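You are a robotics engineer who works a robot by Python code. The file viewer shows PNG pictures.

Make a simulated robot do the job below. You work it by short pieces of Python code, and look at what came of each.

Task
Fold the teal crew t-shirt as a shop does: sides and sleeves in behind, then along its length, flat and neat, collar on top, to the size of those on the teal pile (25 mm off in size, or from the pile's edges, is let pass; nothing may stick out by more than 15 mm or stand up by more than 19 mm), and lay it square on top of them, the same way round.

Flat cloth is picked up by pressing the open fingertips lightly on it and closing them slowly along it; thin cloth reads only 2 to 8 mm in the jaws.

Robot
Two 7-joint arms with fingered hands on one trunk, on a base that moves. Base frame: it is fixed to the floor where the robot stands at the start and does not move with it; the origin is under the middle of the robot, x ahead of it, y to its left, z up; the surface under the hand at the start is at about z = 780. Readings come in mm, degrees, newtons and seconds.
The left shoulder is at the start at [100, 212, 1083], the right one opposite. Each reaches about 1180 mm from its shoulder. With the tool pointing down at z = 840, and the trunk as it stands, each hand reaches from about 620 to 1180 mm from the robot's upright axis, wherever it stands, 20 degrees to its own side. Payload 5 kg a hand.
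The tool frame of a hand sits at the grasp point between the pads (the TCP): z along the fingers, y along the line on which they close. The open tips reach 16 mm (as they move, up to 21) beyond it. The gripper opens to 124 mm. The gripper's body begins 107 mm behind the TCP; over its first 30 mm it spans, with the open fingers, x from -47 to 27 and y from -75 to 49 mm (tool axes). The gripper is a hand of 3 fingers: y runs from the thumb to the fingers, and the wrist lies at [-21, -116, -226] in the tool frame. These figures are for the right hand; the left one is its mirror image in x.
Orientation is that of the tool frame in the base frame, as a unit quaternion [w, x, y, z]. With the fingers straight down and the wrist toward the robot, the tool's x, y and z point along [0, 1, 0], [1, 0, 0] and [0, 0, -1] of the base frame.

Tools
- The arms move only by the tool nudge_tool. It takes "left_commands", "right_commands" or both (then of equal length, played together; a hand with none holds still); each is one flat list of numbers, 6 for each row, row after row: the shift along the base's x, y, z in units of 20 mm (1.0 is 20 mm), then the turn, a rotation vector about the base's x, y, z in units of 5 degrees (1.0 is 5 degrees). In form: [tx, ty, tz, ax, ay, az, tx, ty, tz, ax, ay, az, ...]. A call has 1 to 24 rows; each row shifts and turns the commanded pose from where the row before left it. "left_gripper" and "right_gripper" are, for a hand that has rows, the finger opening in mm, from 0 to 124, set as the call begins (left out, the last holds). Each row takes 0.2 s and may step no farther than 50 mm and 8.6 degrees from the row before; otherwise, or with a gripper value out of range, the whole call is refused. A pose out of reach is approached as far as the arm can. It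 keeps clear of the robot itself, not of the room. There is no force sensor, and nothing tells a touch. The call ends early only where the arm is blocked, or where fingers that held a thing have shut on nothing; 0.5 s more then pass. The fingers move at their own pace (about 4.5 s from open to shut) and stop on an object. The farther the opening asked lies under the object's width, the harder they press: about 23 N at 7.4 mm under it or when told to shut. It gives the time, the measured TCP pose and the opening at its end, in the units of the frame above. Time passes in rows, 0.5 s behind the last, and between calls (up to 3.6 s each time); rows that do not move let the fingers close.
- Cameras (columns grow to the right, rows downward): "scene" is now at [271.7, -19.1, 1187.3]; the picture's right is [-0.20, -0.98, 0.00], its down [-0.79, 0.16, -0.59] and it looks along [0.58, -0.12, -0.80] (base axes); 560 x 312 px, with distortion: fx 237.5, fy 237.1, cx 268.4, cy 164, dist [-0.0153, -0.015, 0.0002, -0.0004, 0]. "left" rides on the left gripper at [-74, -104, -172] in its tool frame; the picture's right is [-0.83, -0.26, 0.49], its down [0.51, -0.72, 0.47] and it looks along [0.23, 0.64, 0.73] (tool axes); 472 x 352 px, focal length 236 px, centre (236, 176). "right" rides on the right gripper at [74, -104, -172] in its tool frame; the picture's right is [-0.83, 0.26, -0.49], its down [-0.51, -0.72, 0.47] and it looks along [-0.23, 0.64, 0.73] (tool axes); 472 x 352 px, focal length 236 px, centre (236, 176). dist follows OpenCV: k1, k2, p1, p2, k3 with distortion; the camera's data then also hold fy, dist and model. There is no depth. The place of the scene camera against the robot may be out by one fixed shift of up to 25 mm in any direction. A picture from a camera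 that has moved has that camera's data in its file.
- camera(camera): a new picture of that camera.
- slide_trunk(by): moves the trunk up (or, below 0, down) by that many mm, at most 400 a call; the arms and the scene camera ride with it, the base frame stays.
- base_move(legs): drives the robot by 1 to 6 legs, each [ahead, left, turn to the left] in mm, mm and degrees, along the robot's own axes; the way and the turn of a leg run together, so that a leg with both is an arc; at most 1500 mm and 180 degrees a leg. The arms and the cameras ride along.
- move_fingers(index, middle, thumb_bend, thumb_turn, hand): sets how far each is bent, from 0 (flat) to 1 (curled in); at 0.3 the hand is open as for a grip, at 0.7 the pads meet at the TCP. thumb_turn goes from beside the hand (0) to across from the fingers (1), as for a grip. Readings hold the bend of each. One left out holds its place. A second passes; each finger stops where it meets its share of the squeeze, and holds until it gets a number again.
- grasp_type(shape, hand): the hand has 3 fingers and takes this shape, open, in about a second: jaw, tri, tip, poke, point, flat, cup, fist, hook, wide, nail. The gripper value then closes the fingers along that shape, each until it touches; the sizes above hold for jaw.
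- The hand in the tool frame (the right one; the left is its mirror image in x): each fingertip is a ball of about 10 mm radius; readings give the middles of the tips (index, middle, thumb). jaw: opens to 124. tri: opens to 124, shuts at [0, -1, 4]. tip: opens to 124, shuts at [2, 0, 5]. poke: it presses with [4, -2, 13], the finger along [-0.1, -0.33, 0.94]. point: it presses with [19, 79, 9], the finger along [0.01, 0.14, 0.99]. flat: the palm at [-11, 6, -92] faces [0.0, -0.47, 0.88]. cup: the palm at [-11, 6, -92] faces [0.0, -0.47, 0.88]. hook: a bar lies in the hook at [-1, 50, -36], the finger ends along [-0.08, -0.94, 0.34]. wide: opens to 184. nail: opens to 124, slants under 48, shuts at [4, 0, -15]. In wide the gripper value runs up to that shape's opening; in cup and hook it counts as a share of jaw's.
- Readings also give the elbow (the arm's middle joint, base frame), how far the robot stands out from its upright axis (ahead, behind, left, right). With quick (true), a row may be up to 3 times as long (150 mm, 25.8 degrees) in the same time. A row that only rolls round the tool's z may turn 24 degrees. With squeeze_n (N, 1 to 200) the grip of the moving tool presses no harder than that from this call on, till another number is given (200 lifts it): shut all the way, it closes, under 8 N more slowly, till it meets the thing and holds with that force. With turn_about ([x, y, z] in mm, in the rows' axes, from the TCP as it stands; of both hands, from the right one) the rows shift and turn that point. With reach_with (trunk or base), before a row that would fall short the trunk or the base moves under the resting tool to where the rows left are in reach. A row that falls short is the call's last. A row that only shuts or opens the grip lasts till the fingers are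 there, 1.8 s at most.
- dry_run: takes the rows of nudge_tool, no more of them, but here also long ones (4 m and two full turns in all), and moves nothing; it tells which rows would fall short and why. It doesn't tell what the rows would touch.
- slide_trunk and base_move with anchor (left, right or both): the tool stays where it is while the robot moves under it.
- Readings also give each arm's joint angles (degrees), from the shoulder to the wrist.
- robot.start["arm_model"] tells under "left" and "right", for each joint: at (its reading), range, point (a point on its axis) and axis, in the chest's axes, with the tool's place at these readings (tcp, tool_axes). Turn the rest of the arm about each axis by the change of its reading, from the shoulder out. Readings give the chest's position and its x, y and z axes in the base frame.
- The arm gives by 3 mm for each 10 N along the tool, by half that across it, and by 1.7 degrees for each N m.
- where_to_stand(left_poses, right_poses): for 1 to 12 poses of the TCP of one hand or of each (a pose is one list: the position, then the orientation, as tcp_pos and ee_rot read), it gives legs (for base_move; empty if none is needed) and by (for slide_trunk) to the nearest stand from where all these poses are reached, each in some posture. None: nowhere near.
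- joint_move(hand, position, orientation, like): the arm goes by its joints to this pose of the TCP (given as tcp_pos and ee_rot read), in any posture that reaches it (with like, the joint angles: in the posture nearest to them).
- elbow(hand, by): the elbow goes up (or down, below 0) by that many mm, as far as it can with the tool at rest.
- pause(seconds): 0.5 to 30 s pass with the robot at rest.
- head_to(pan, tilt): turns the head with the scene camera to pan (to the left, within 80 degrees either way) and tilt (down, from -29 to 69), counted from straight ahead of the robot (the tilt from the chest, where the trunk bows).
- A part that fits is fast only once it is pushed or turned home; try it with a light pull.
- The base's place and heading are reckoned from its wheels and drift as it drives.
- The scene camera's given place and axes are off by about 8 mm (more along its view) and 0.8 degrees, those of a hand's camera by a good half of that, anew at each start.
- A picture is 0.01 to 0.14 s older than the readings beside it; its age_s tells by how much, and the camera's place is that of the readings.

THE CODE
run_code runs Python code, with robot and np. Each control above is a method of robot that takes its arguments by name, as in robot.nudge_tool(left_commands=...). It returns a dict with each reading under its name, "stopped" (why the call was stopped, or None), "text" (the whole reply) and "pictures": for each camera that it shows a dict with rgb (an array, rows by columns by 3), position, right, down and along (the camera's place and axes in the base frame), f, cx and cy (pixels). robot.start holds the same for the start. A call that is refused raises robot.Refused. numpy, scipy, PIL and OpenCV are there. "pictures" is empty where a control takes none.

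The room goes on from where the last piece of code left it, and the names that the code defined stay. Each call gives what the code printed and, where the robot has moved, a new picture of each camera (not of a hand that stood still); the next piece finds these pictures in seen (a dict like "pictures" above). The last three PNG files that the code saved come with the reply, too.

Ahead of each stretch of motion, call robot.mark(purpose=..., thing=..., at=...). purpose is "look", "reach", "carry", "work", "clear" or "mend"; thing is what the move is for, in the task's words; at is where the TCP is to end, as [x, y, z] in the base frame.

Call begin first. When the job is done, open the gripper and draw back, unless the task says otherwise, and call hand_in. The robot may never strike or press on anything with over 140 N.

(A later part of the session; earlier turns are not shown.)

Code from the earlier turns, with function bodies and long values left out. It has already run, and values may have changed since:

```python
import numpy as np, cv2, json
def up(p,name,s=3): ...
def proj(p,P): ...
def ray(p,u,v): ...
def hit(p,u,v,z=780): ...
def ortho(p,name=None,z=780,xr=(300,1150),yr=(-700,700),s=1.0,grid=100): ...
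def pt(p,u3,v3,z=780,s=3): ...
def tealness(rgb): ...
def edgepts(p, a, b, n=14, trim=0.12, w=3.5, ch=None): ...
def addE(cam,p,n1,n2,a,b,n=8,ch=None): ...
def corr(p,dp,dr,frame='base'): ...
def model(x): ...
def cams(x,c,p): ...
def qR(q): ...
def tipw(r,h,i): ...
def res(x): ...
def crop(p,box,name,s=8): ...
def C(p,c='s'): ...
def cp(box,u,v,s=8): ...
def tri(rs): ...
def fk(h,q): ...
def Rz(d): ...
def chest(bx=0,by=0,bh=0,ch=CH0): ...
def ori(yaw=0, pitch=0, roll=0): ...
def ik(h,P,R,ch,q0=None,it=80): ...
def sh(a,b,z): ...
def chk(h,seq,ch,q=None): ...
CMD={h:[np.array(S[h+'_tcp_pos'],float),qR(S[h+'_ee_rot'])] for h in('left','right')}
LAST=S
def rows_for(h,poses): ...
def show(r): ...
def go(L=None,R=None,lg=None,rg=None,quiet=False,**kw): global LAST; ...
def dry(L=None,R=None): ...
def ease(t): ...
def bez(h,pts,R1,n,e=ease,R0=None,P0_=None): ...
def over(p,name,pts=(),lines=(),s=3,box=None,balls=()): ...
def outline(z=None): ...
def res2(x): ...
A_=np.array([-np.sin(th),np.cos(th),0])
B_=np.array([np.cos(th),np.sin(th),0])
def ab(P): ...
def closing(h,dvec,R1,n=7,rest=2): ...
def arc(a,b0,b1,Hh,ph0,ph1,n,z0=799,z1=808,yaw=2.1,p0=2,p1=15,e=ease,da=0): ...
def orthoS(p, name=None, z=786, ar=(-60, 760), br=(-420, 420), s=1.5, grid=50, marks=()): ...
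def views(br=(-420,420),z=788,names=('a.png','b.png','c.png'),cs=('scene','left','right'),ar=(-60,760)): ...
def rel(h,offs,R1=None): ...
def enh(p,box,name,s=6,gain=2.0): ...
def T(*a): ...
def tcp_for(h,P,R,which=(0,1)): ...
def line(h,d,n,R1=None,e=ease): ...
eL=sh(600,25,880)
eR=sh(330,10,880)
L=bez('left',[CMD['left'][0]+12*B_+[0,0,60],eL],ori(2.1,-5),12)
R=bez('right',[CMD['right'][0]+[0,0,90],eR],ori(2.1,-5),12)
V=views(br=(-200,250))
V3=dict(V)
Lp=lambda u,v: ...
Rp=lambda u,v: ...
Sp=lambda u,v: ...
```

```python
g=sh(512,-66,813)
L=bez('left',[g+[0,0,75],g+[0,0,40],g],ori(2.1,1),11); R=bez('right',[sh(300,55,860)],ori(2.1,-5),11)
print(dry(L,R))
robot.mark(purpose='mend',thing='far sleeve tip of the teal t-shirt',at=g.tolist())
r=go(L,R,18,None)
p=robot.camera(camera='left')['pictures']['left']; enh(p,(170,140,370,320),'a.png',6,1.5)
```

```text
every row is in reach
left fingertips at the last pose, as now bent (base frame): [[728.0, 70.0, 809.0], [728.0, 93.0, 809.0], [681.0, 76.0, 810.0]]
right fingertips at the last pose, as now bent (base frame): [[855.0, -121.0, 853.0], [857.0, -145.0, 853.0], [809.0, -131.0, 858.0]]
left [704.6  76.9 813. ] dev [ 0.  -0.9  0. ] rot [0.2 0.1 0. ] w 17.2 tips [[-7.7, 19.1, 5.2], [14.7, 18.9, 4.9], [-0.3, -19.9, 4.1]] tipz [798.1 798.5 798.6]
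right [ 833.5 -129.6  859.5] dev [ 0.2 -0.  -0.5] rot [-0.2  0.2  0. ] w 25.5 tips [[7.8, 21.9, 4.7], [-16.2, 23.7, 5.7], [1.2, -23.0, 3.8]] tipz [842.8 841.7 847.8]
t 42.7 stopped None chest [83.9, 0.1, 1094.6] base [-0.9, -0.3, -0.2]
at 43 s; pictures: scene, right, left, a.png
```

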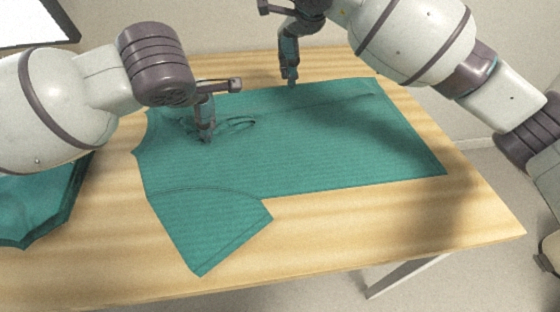

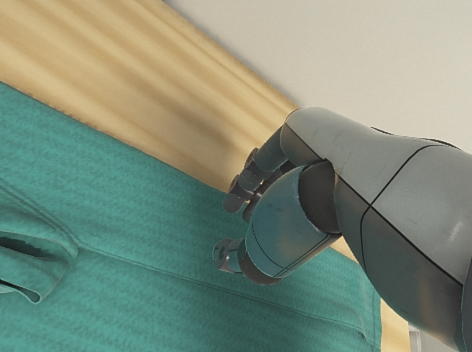

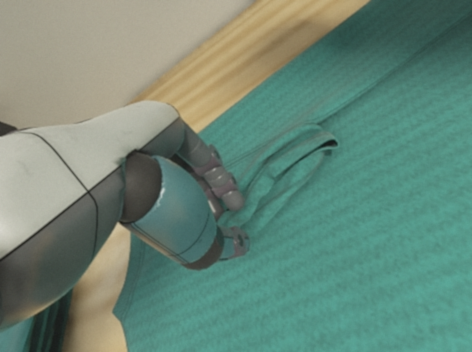

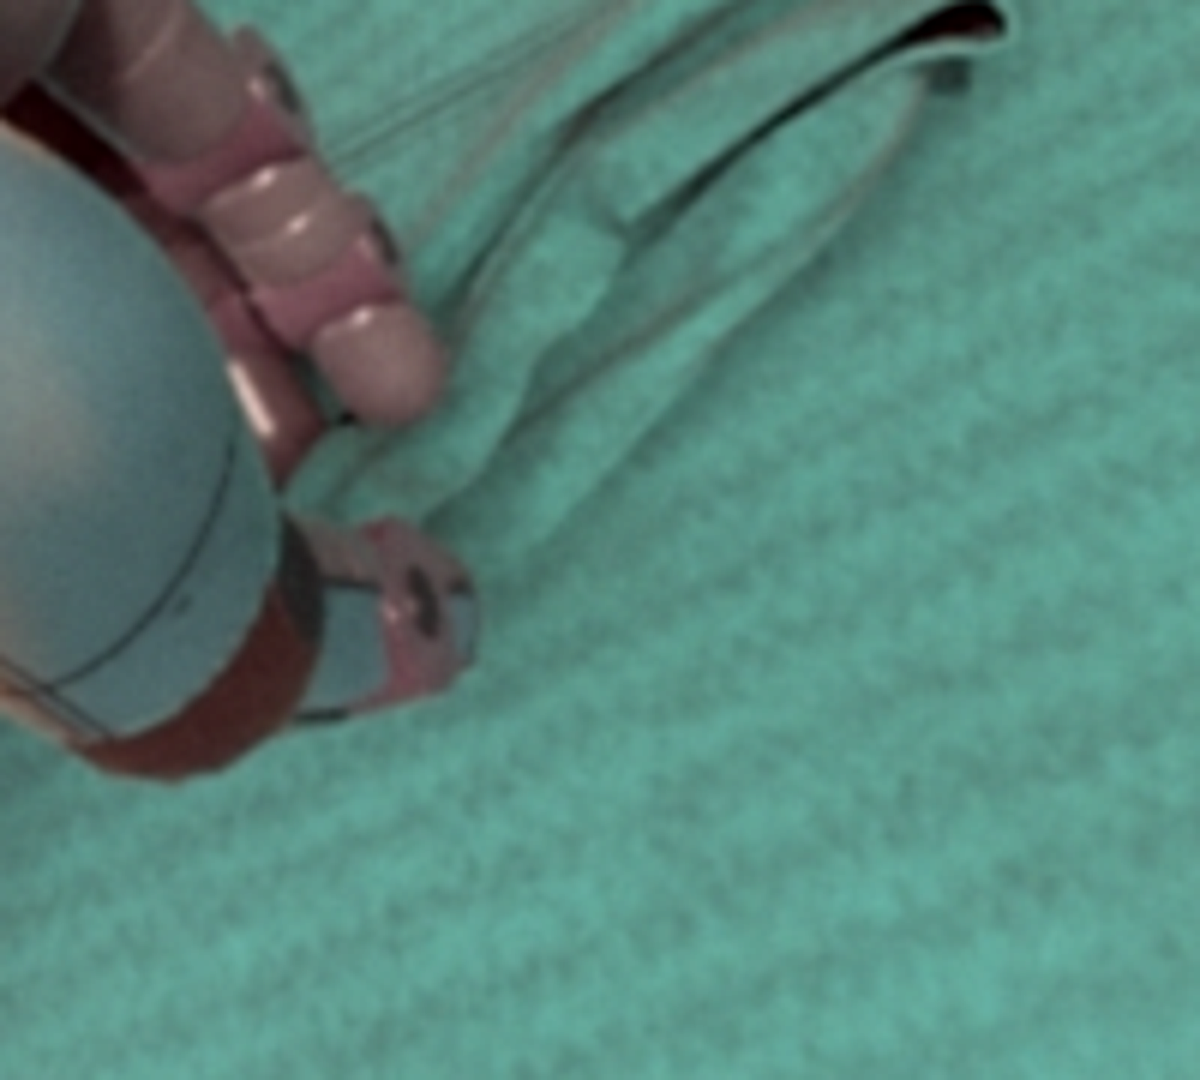

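```python
r=go(closing('left',-2*B_,ori(2.1,1),3,3),None,0,None)
r=go(bez('left',[sh(510,-80,845),sh(508,-115,835)],ori(2.1,10),7),None)
V=views(br=(-250,200))
```

```text
left [702.5  76.7 813.8] dev [-0.1 -1.   0.8] rot [0.1 0.1 0. ] w 0.0 tips [[-7.2, 5.7, 4.6], [15.0, 6.3, 6.5], [1.6, -5.8, 3.7]] tipz [799.3 797.4 800. ]
right [ 833.4 -129.7  860. ] dev [ 0.1 -0.1  0. ] rot [-0.2  0.1  0. ] w 25.5 tips [[7.8, 21.9, 4.7], [-16.2, 23.7, 5.7], [1.2, -23.0, 3.8]] tipz [843.3 842.3 848.3]
t 45.2 stopped None chest [83.8, -0.0, 1094.6] base [-0.9, -0.3, -0.2]
left [656.6  71.5 835.6] dev [ 0.9 -0.5  0.6] rot [ 0.  -0.1 -0.2] w 0.0 tips [[-4.6, 5.3, 5.3], [15.7, 6.7, 5.7], [1.6, -5.6, 3.9]] tipz [821.3 821.2 820.8]
right [ 833.5 -129.8  860. ] dev [ 0.2 -0.2  0. ] rot [-0.2  0.1  0. ] w 25.5 tips [[7.8, 21.9, 4.7], [-16.2, 23.7, 5.7], [1.2, -23.0, 3.8]] tipz [843.3 842.3 848.3]
t 47.5 stopped None chest [84.0, 0.0, 1093.8] base [-0.9, -0.3, -0.2]
at 48 s; pictures: scene, left, a.png, b.png, c.png
```

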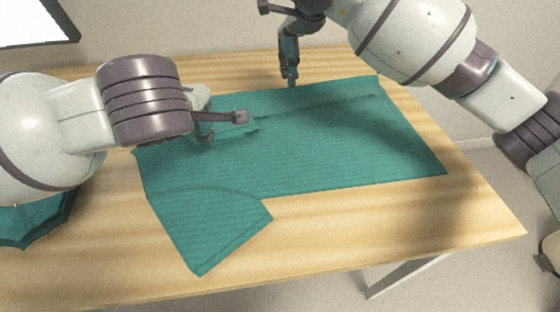

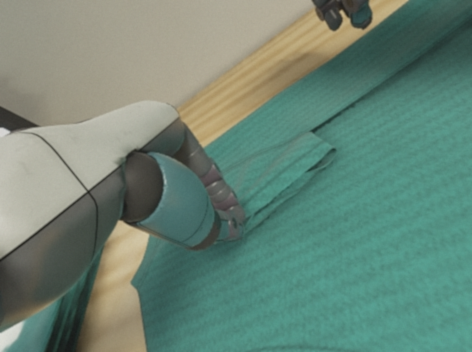

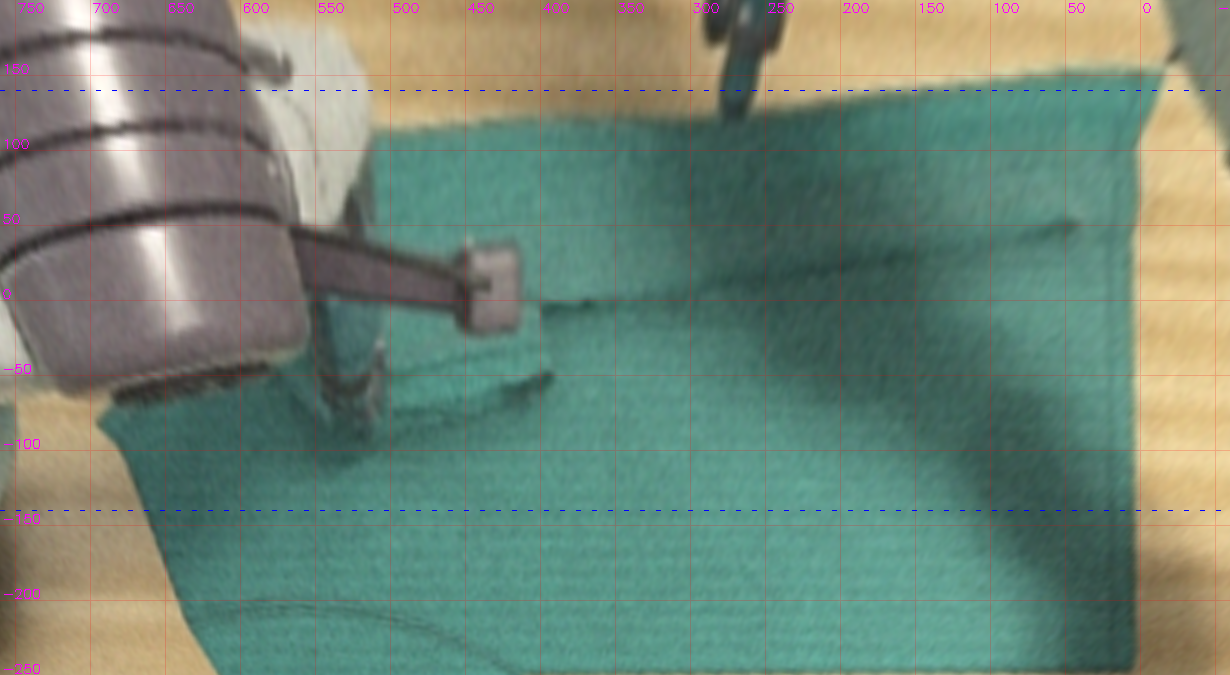

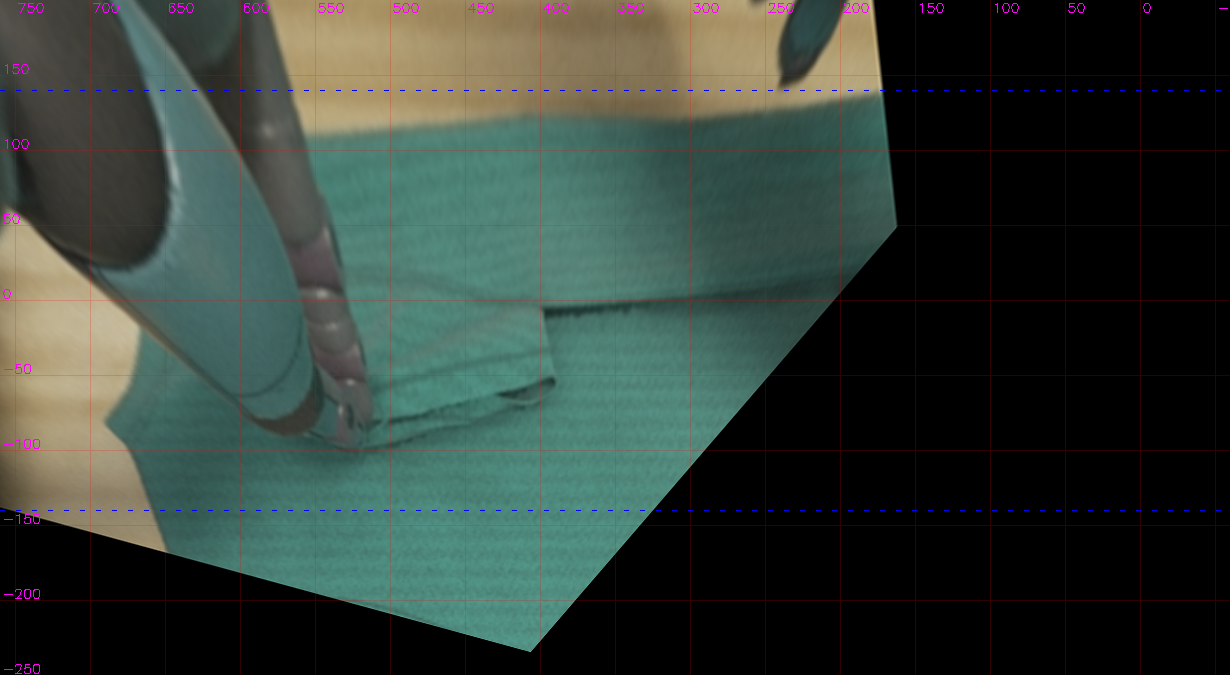

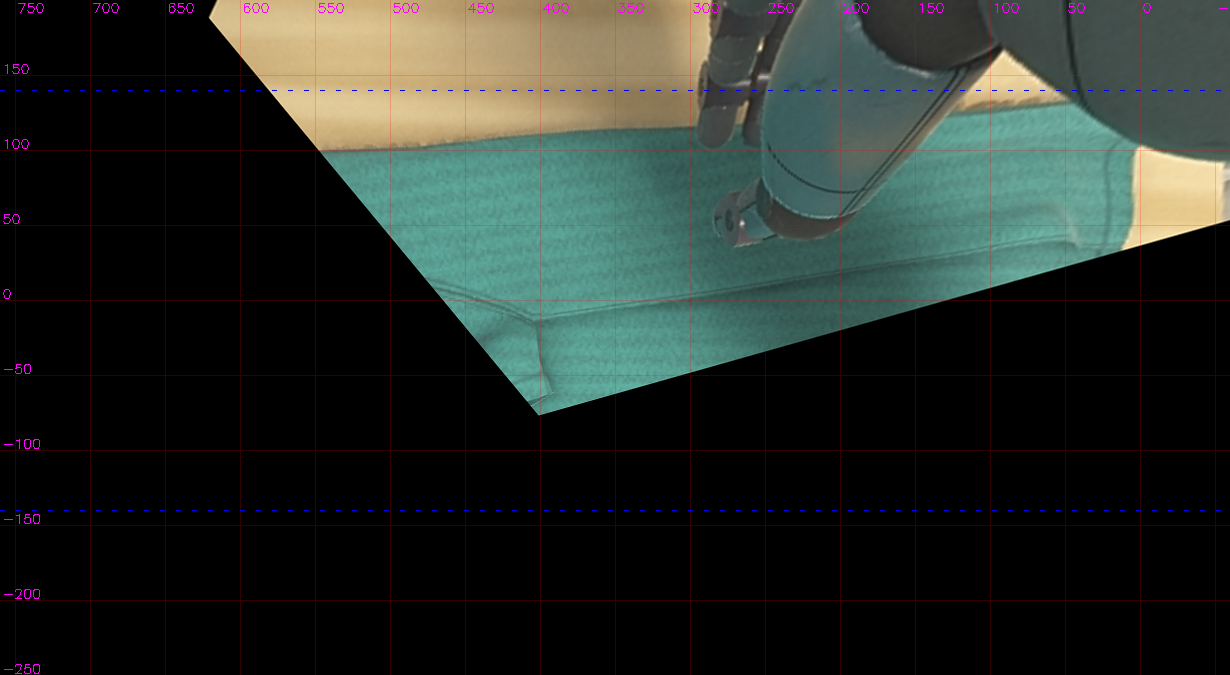

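```python
enh(V['left'],(190,90,390,270),'a.png',6,1.6); enh(V['scene'],(290,55,430,145),'b.png',9,1.5); up(V['right'],'c.png')
```

```text
at 48 s; pictures: a.png, b.png, c.png
```

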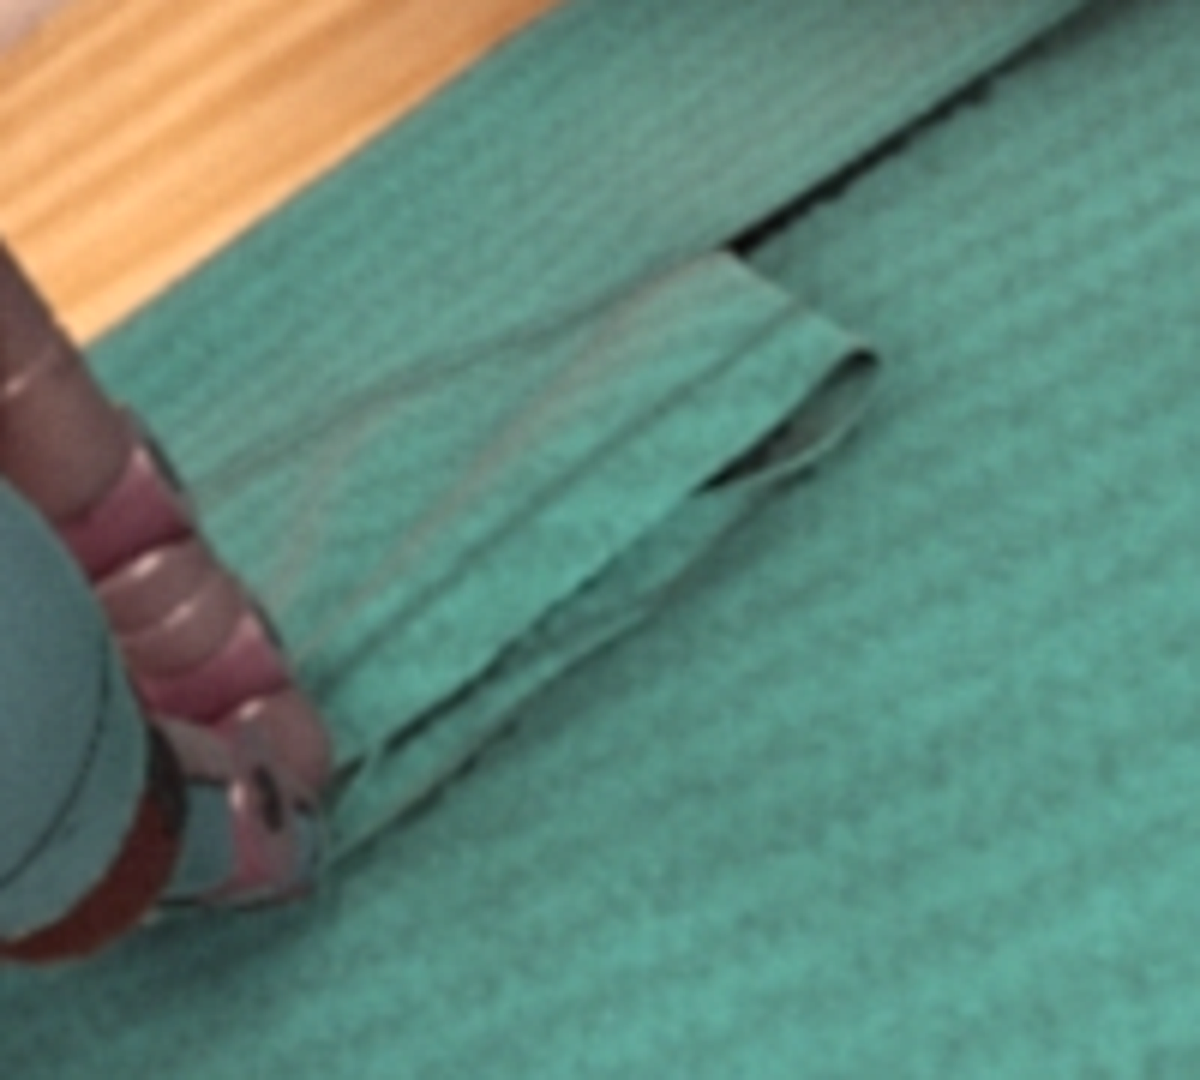

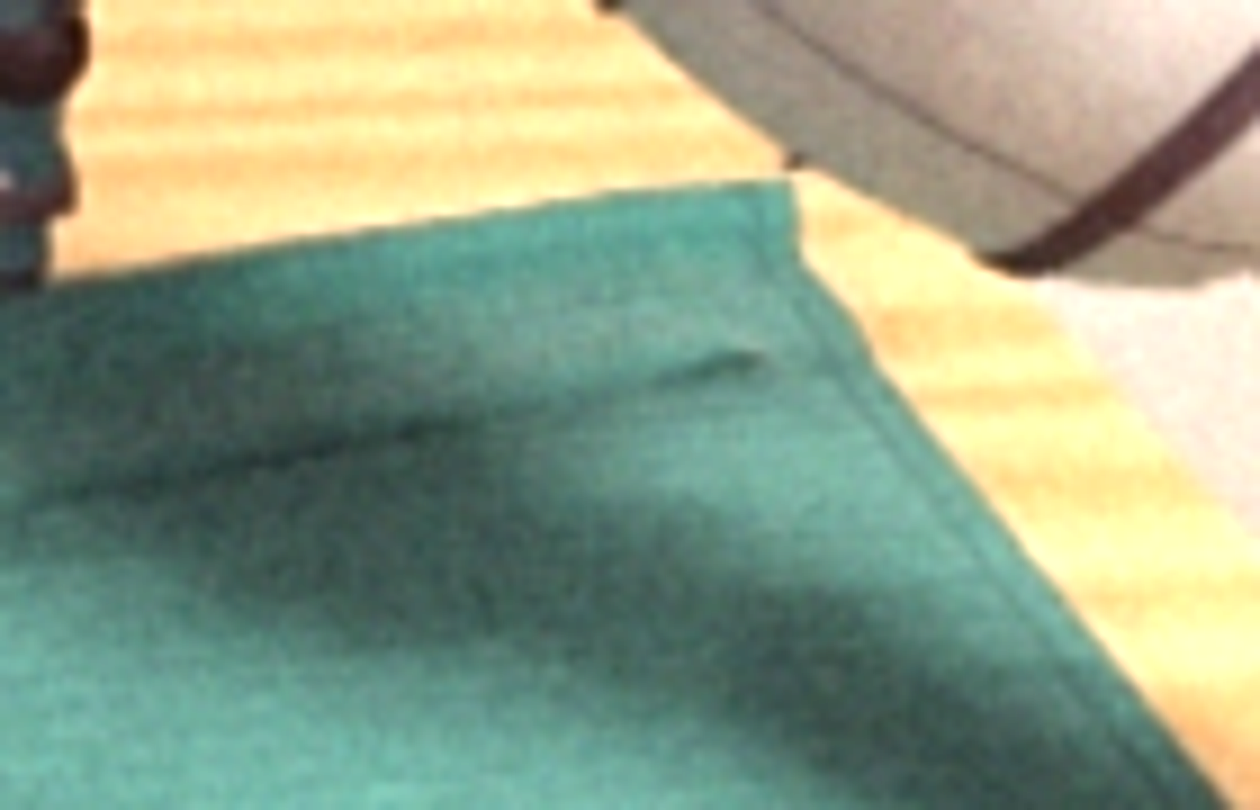

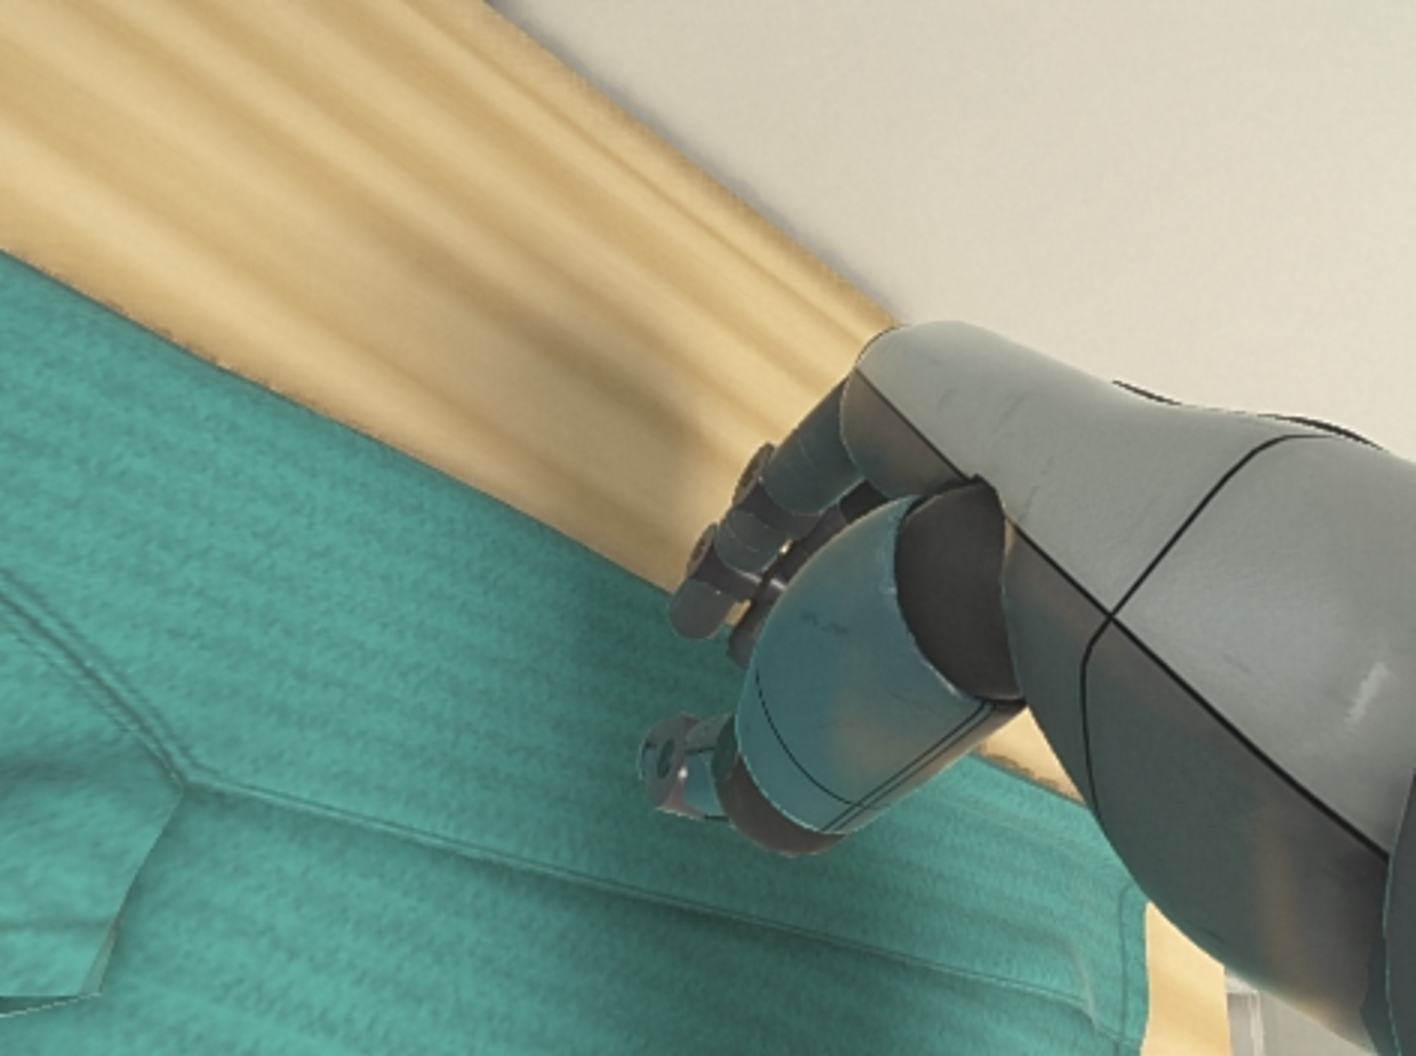

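```python
r=go(bez('left',[sh(492,-130,832),sh(484,-134,811)],ori(2.1,12),6),None,quiet=True)
robot.mark(purpose='clear',thing='far sleeve of the teal t-shirt',at=sh(590,40,870).tolist())
L=rel('left',[(0,0,0),(0,0,0),(0,-1,1),(0,-2,6),(0,-2,18)])
L+=bez('left',[L[-1][0]+[0,0,70],sh(600,35,870)],ori(2.1,-5),10,R0=L[-1][1],P0_=L[-1][0],e=lambda t:np.sin(t*np.pi/2)*0.5+0.5*ease(t))
r=go(L,None,24,None)
V=views(br=(-250,200))
```

```text
left [802.5 169.1 870.3] dev [ 0.3 -0.4  0.3] rot [ 0.1  0.2 -0.1] w 25.7 tips [[-8.0, 21.8, 4.6], [14.9, 21.5, 5.5], [-0.2, -23.2, 3.1]] tipz [853.7 852.9 859.3]
right [ 833.6 -129.9  859.9] dev [ 0.3 -0.3 -0.1] rot [-0.2  0.1  0. ] w 25.5 tips [[7.8, 21.9, 4.7], [-16.2, 23.7, 5.7], [1.2, -23.0, 3.8]] tipz [843.2 842.2 848.2]
t 53.3 stopped None chest [83.5, -0.0, 1094.9] base [-0.9, -0.3, -0.2]
at 53 s; pictures: scene, left, a.png, b.png, c.png
```

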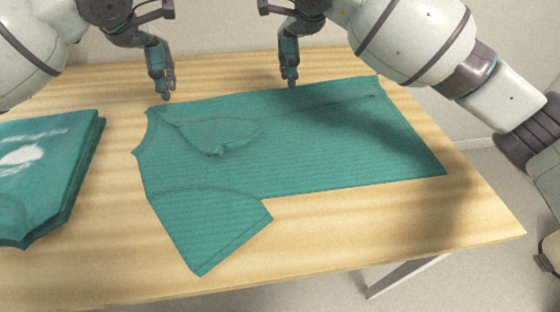

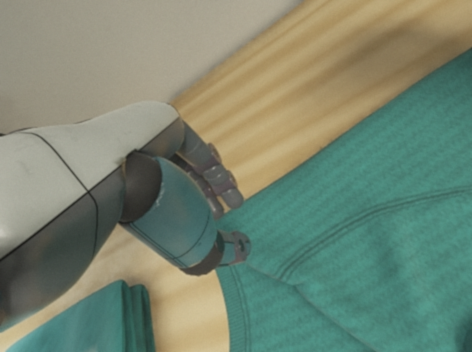

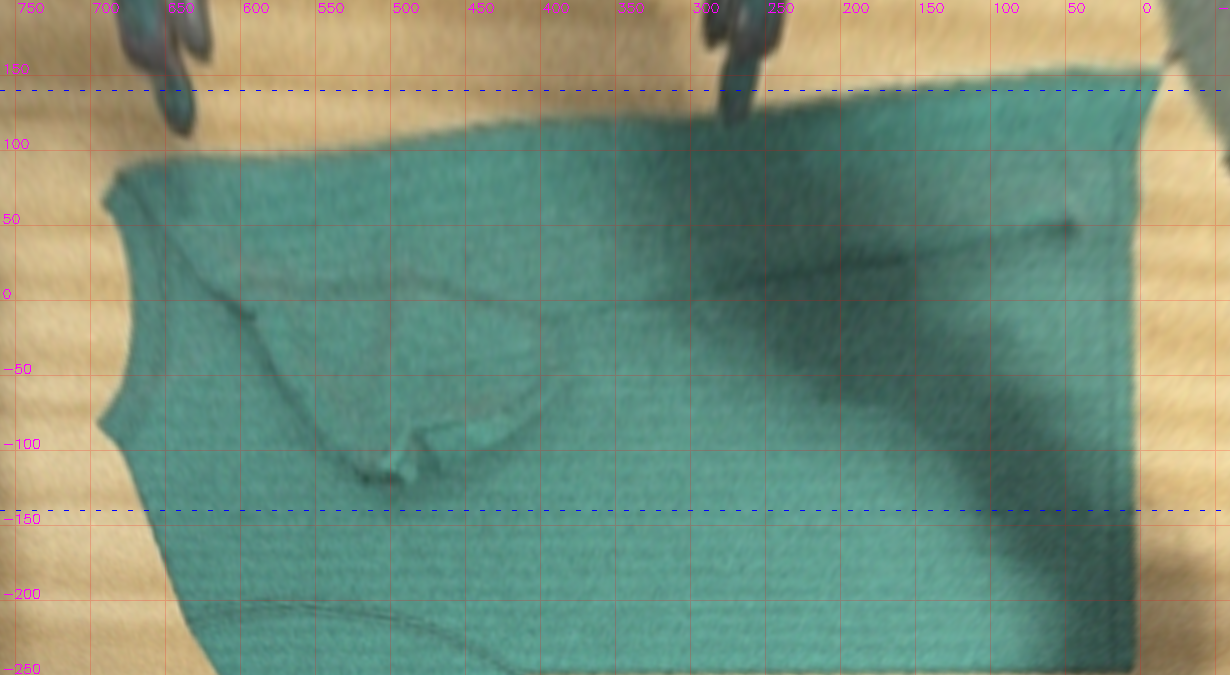

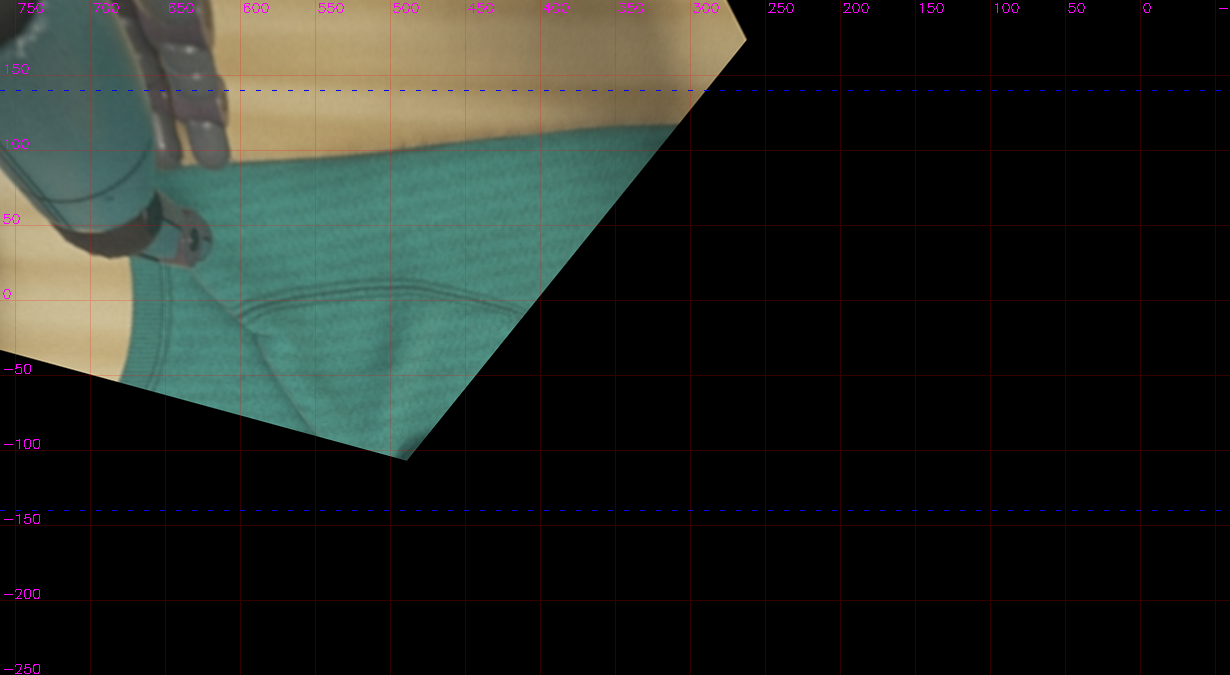

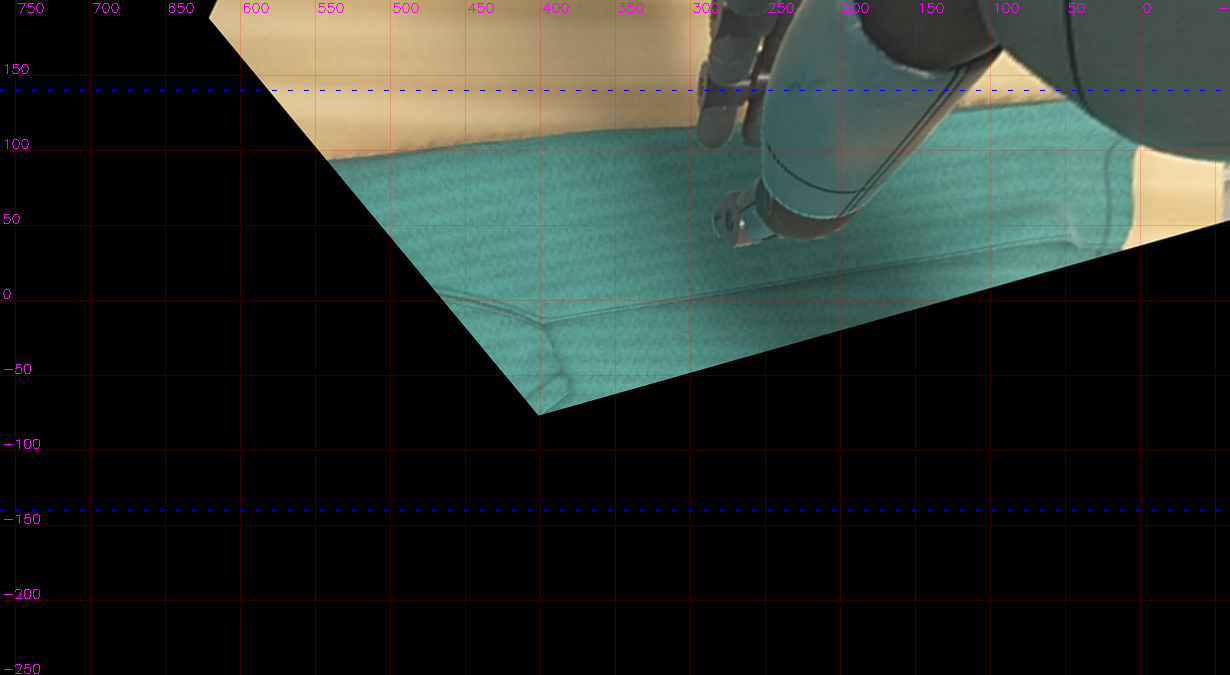

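```python
Rr=ori(2.1,1.5)
sL=tcp_for('left',sh(575,28,790.5),Rr); sR=tcp_for('right',sh(290,74,790.5),Rr)
robot.mark(purpose='mend',thing='far fold line of the teal t-shirt',at=(sL+100*B_).tolist())
r=go(bez('left',[sL+[0,0,35],sL],Rr,7),bez('right',[sR+[0,0,30],sR],Rr,7))
r=go(line('left',55*B_+5*A_,8),line('right',27*B_+1*A_,8))
V=views(br=(-250,200))
```

```text
left [775.  138.7 805.5] dev [ 0.5 -1.3  0.5] rot [-0.  0.  0.] w 25.7 tips [[-8.0, 21.8, 4.6], [14.9, 21.5, 5.5], [-0.2, -23.2, 3.1]] tipz [791.5 790.5 791.8]
right [ 829.9 -136.4  804.8] dev [ 0.3 -0.9 -0.3] rot [-0.2  0.2  0.2] w 25.5 tips [[7.8, 21.9, 4.7], [-16.2, 23.7, 5.7], [1.2, -23.0, 3.8]] tipz [790.6 789.7 790.5]
t 55.1 stopped None chest [83.9, 0.1, 1094.6] base [-0.9, -0.3, -0.2]
left [829.7 145.7 805.6] dev [ 0.4 -1.3  0.6] rot [-0.  0.  0.] w 25.7 tips [[-8.0, 21.8, 4.6], [14.9, 21.5, 5.5], [-0.2, -23.2, 3.1]] tipz [791.6 790.6 791.9]
right [ 857.1 -134.2  805.3] dev [ 0.6 -0.7  0.2] rot [-0.2  0.2  0.2] w 25.5 tips [[7.8, 21.9, 4.7], [-16.2, 23.7, 5.7], [1.2, -23.0, 3.8]] tipz [791.1 790.2 791. ]
t 57.1 stopped None chest [83.7, -0.0, 1093.7] base [-0.9, -0.3, -0.2]
at 57 s; pictures: scene, right, left, a.png, b.png, c.png
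```

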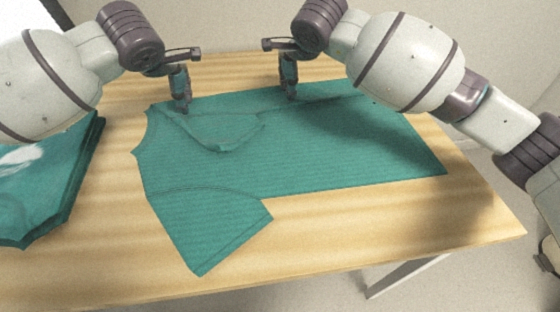

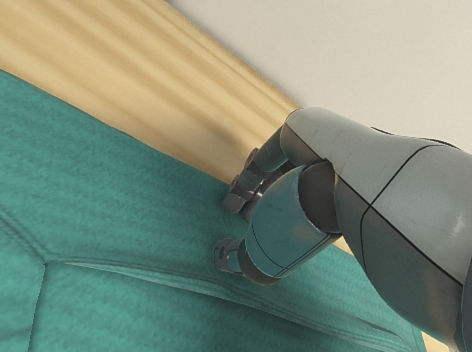

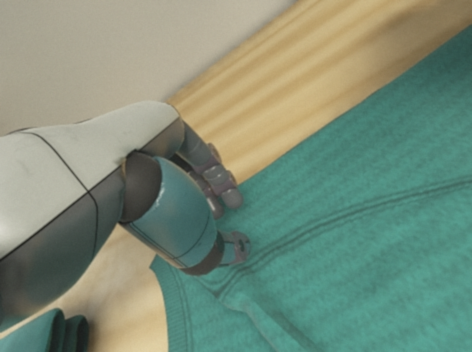

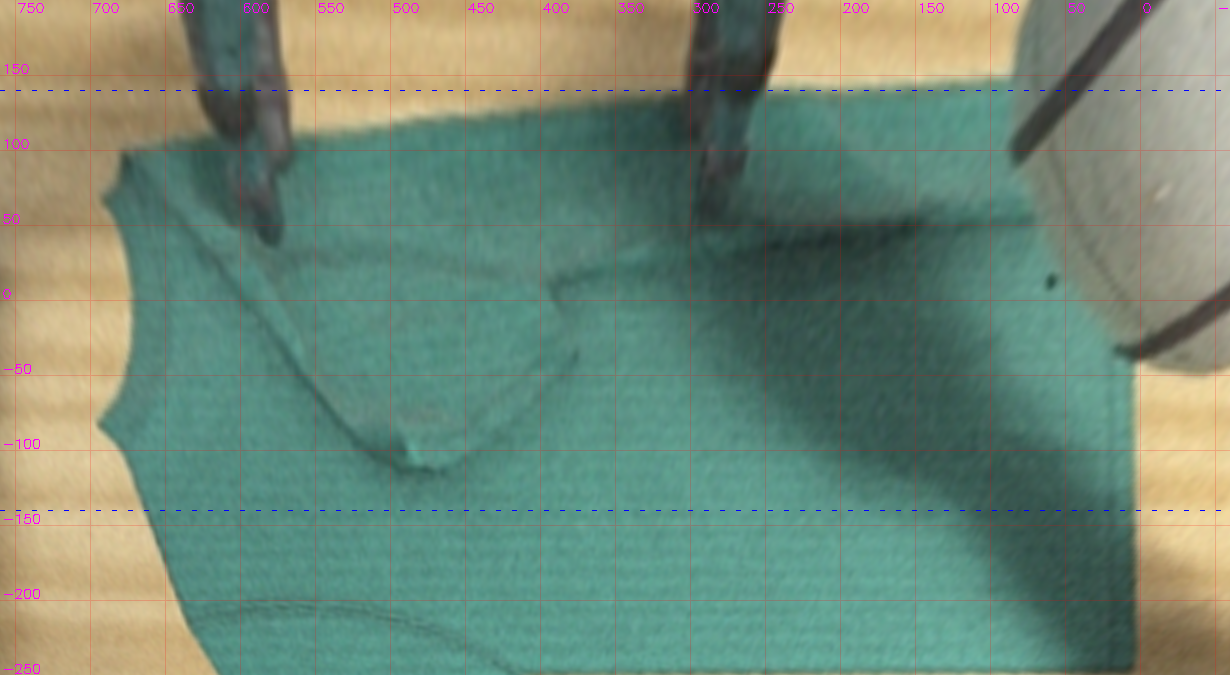

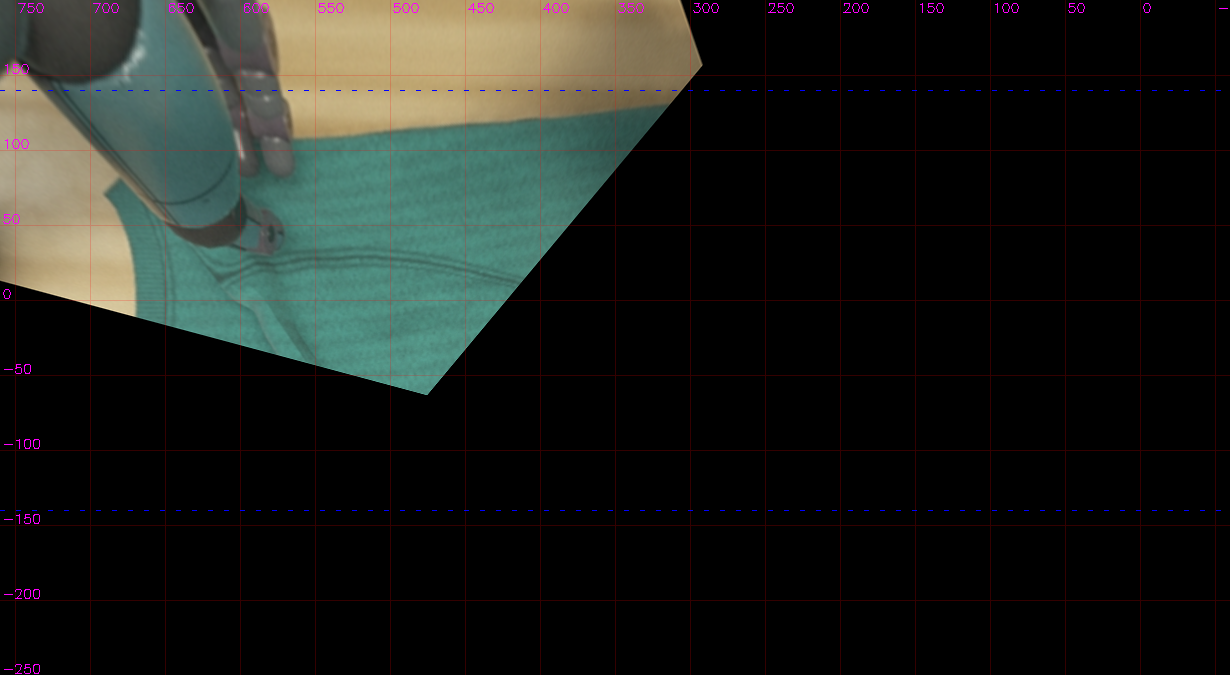

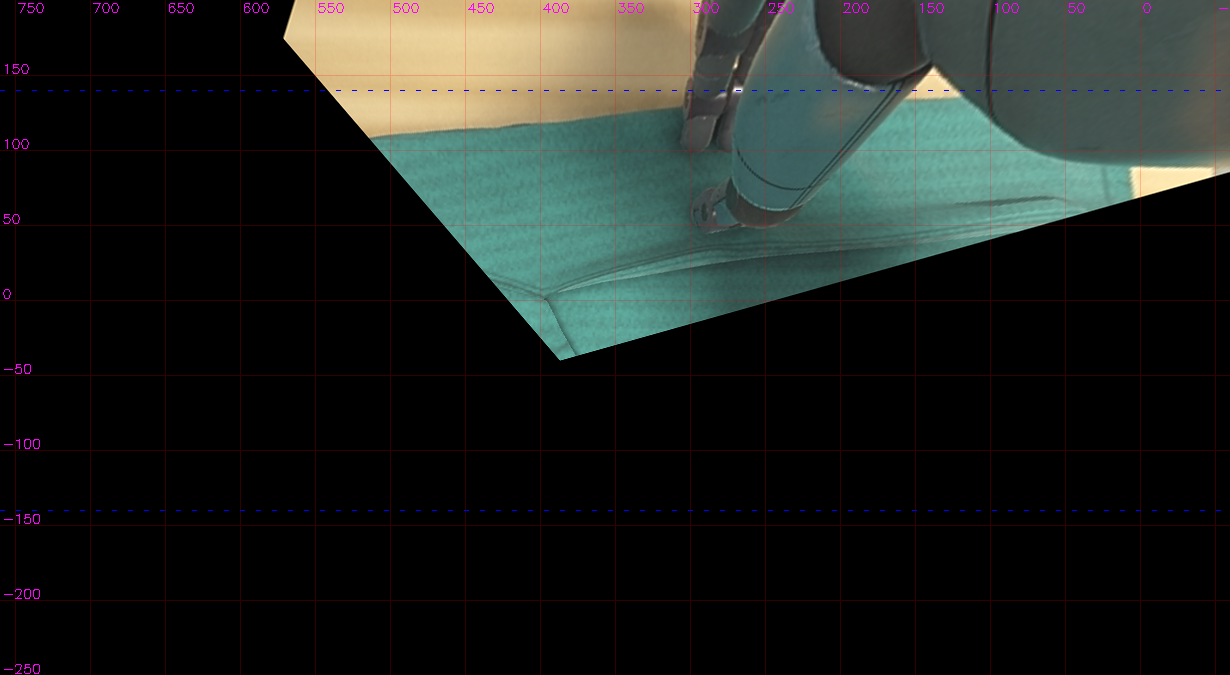

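```python
Rl=ori(2.1,5)
t0=tipw(LAST,'left',2); a0,b0=ab(t0); print(a0,b0)
s0=tcp_for('left',sh(a0,b0,788.3),Rl,(2,)); s1=tcp_for('left',sh(a0+14,b0+62,788.3),Rl,(2,))
L=bez('left',[s0],Rl,2); L+=bez('left',[s1],Rl,9,R0=Rl,P0_=s0)
R=[(CMD['right'][0],CMD['right'][1])]*2+line('right',19*B_+2*A_,9)
r=go(L,R)
V=views(br=(-250,200))
```

```text
575.0444062763316 38.46011242739551
left [891.6 161.4 804. ] dev [ 0.7 -0.6  0.6] rot [0.1 0.1 0. ] w 23.9 tips [[-8.0, 21.8, 4.6], [14.7, 20.9, 5.5], [-0.2, -23.6, 3.7]] tipz [791.3 790.3 788.3]
right [ 875.4 -131.8  805. ] dev [-0.1 -1.  -0.1] rot [-0.2  0.2  0.2] w 25.5 tips [[7.8, 21.9, 4.7], [-16.2, 23.7, 5.7], [1.2, -23.0, 3.8]] tipz [790.8 789.9 790.7]
t 59.8 stopped None chest [83.6, -0.2, 1094.8] base [-0.9, -0.3, -0.2]
at 60 s; pictures: scene, right, left, a.png, b.png, c.png
```

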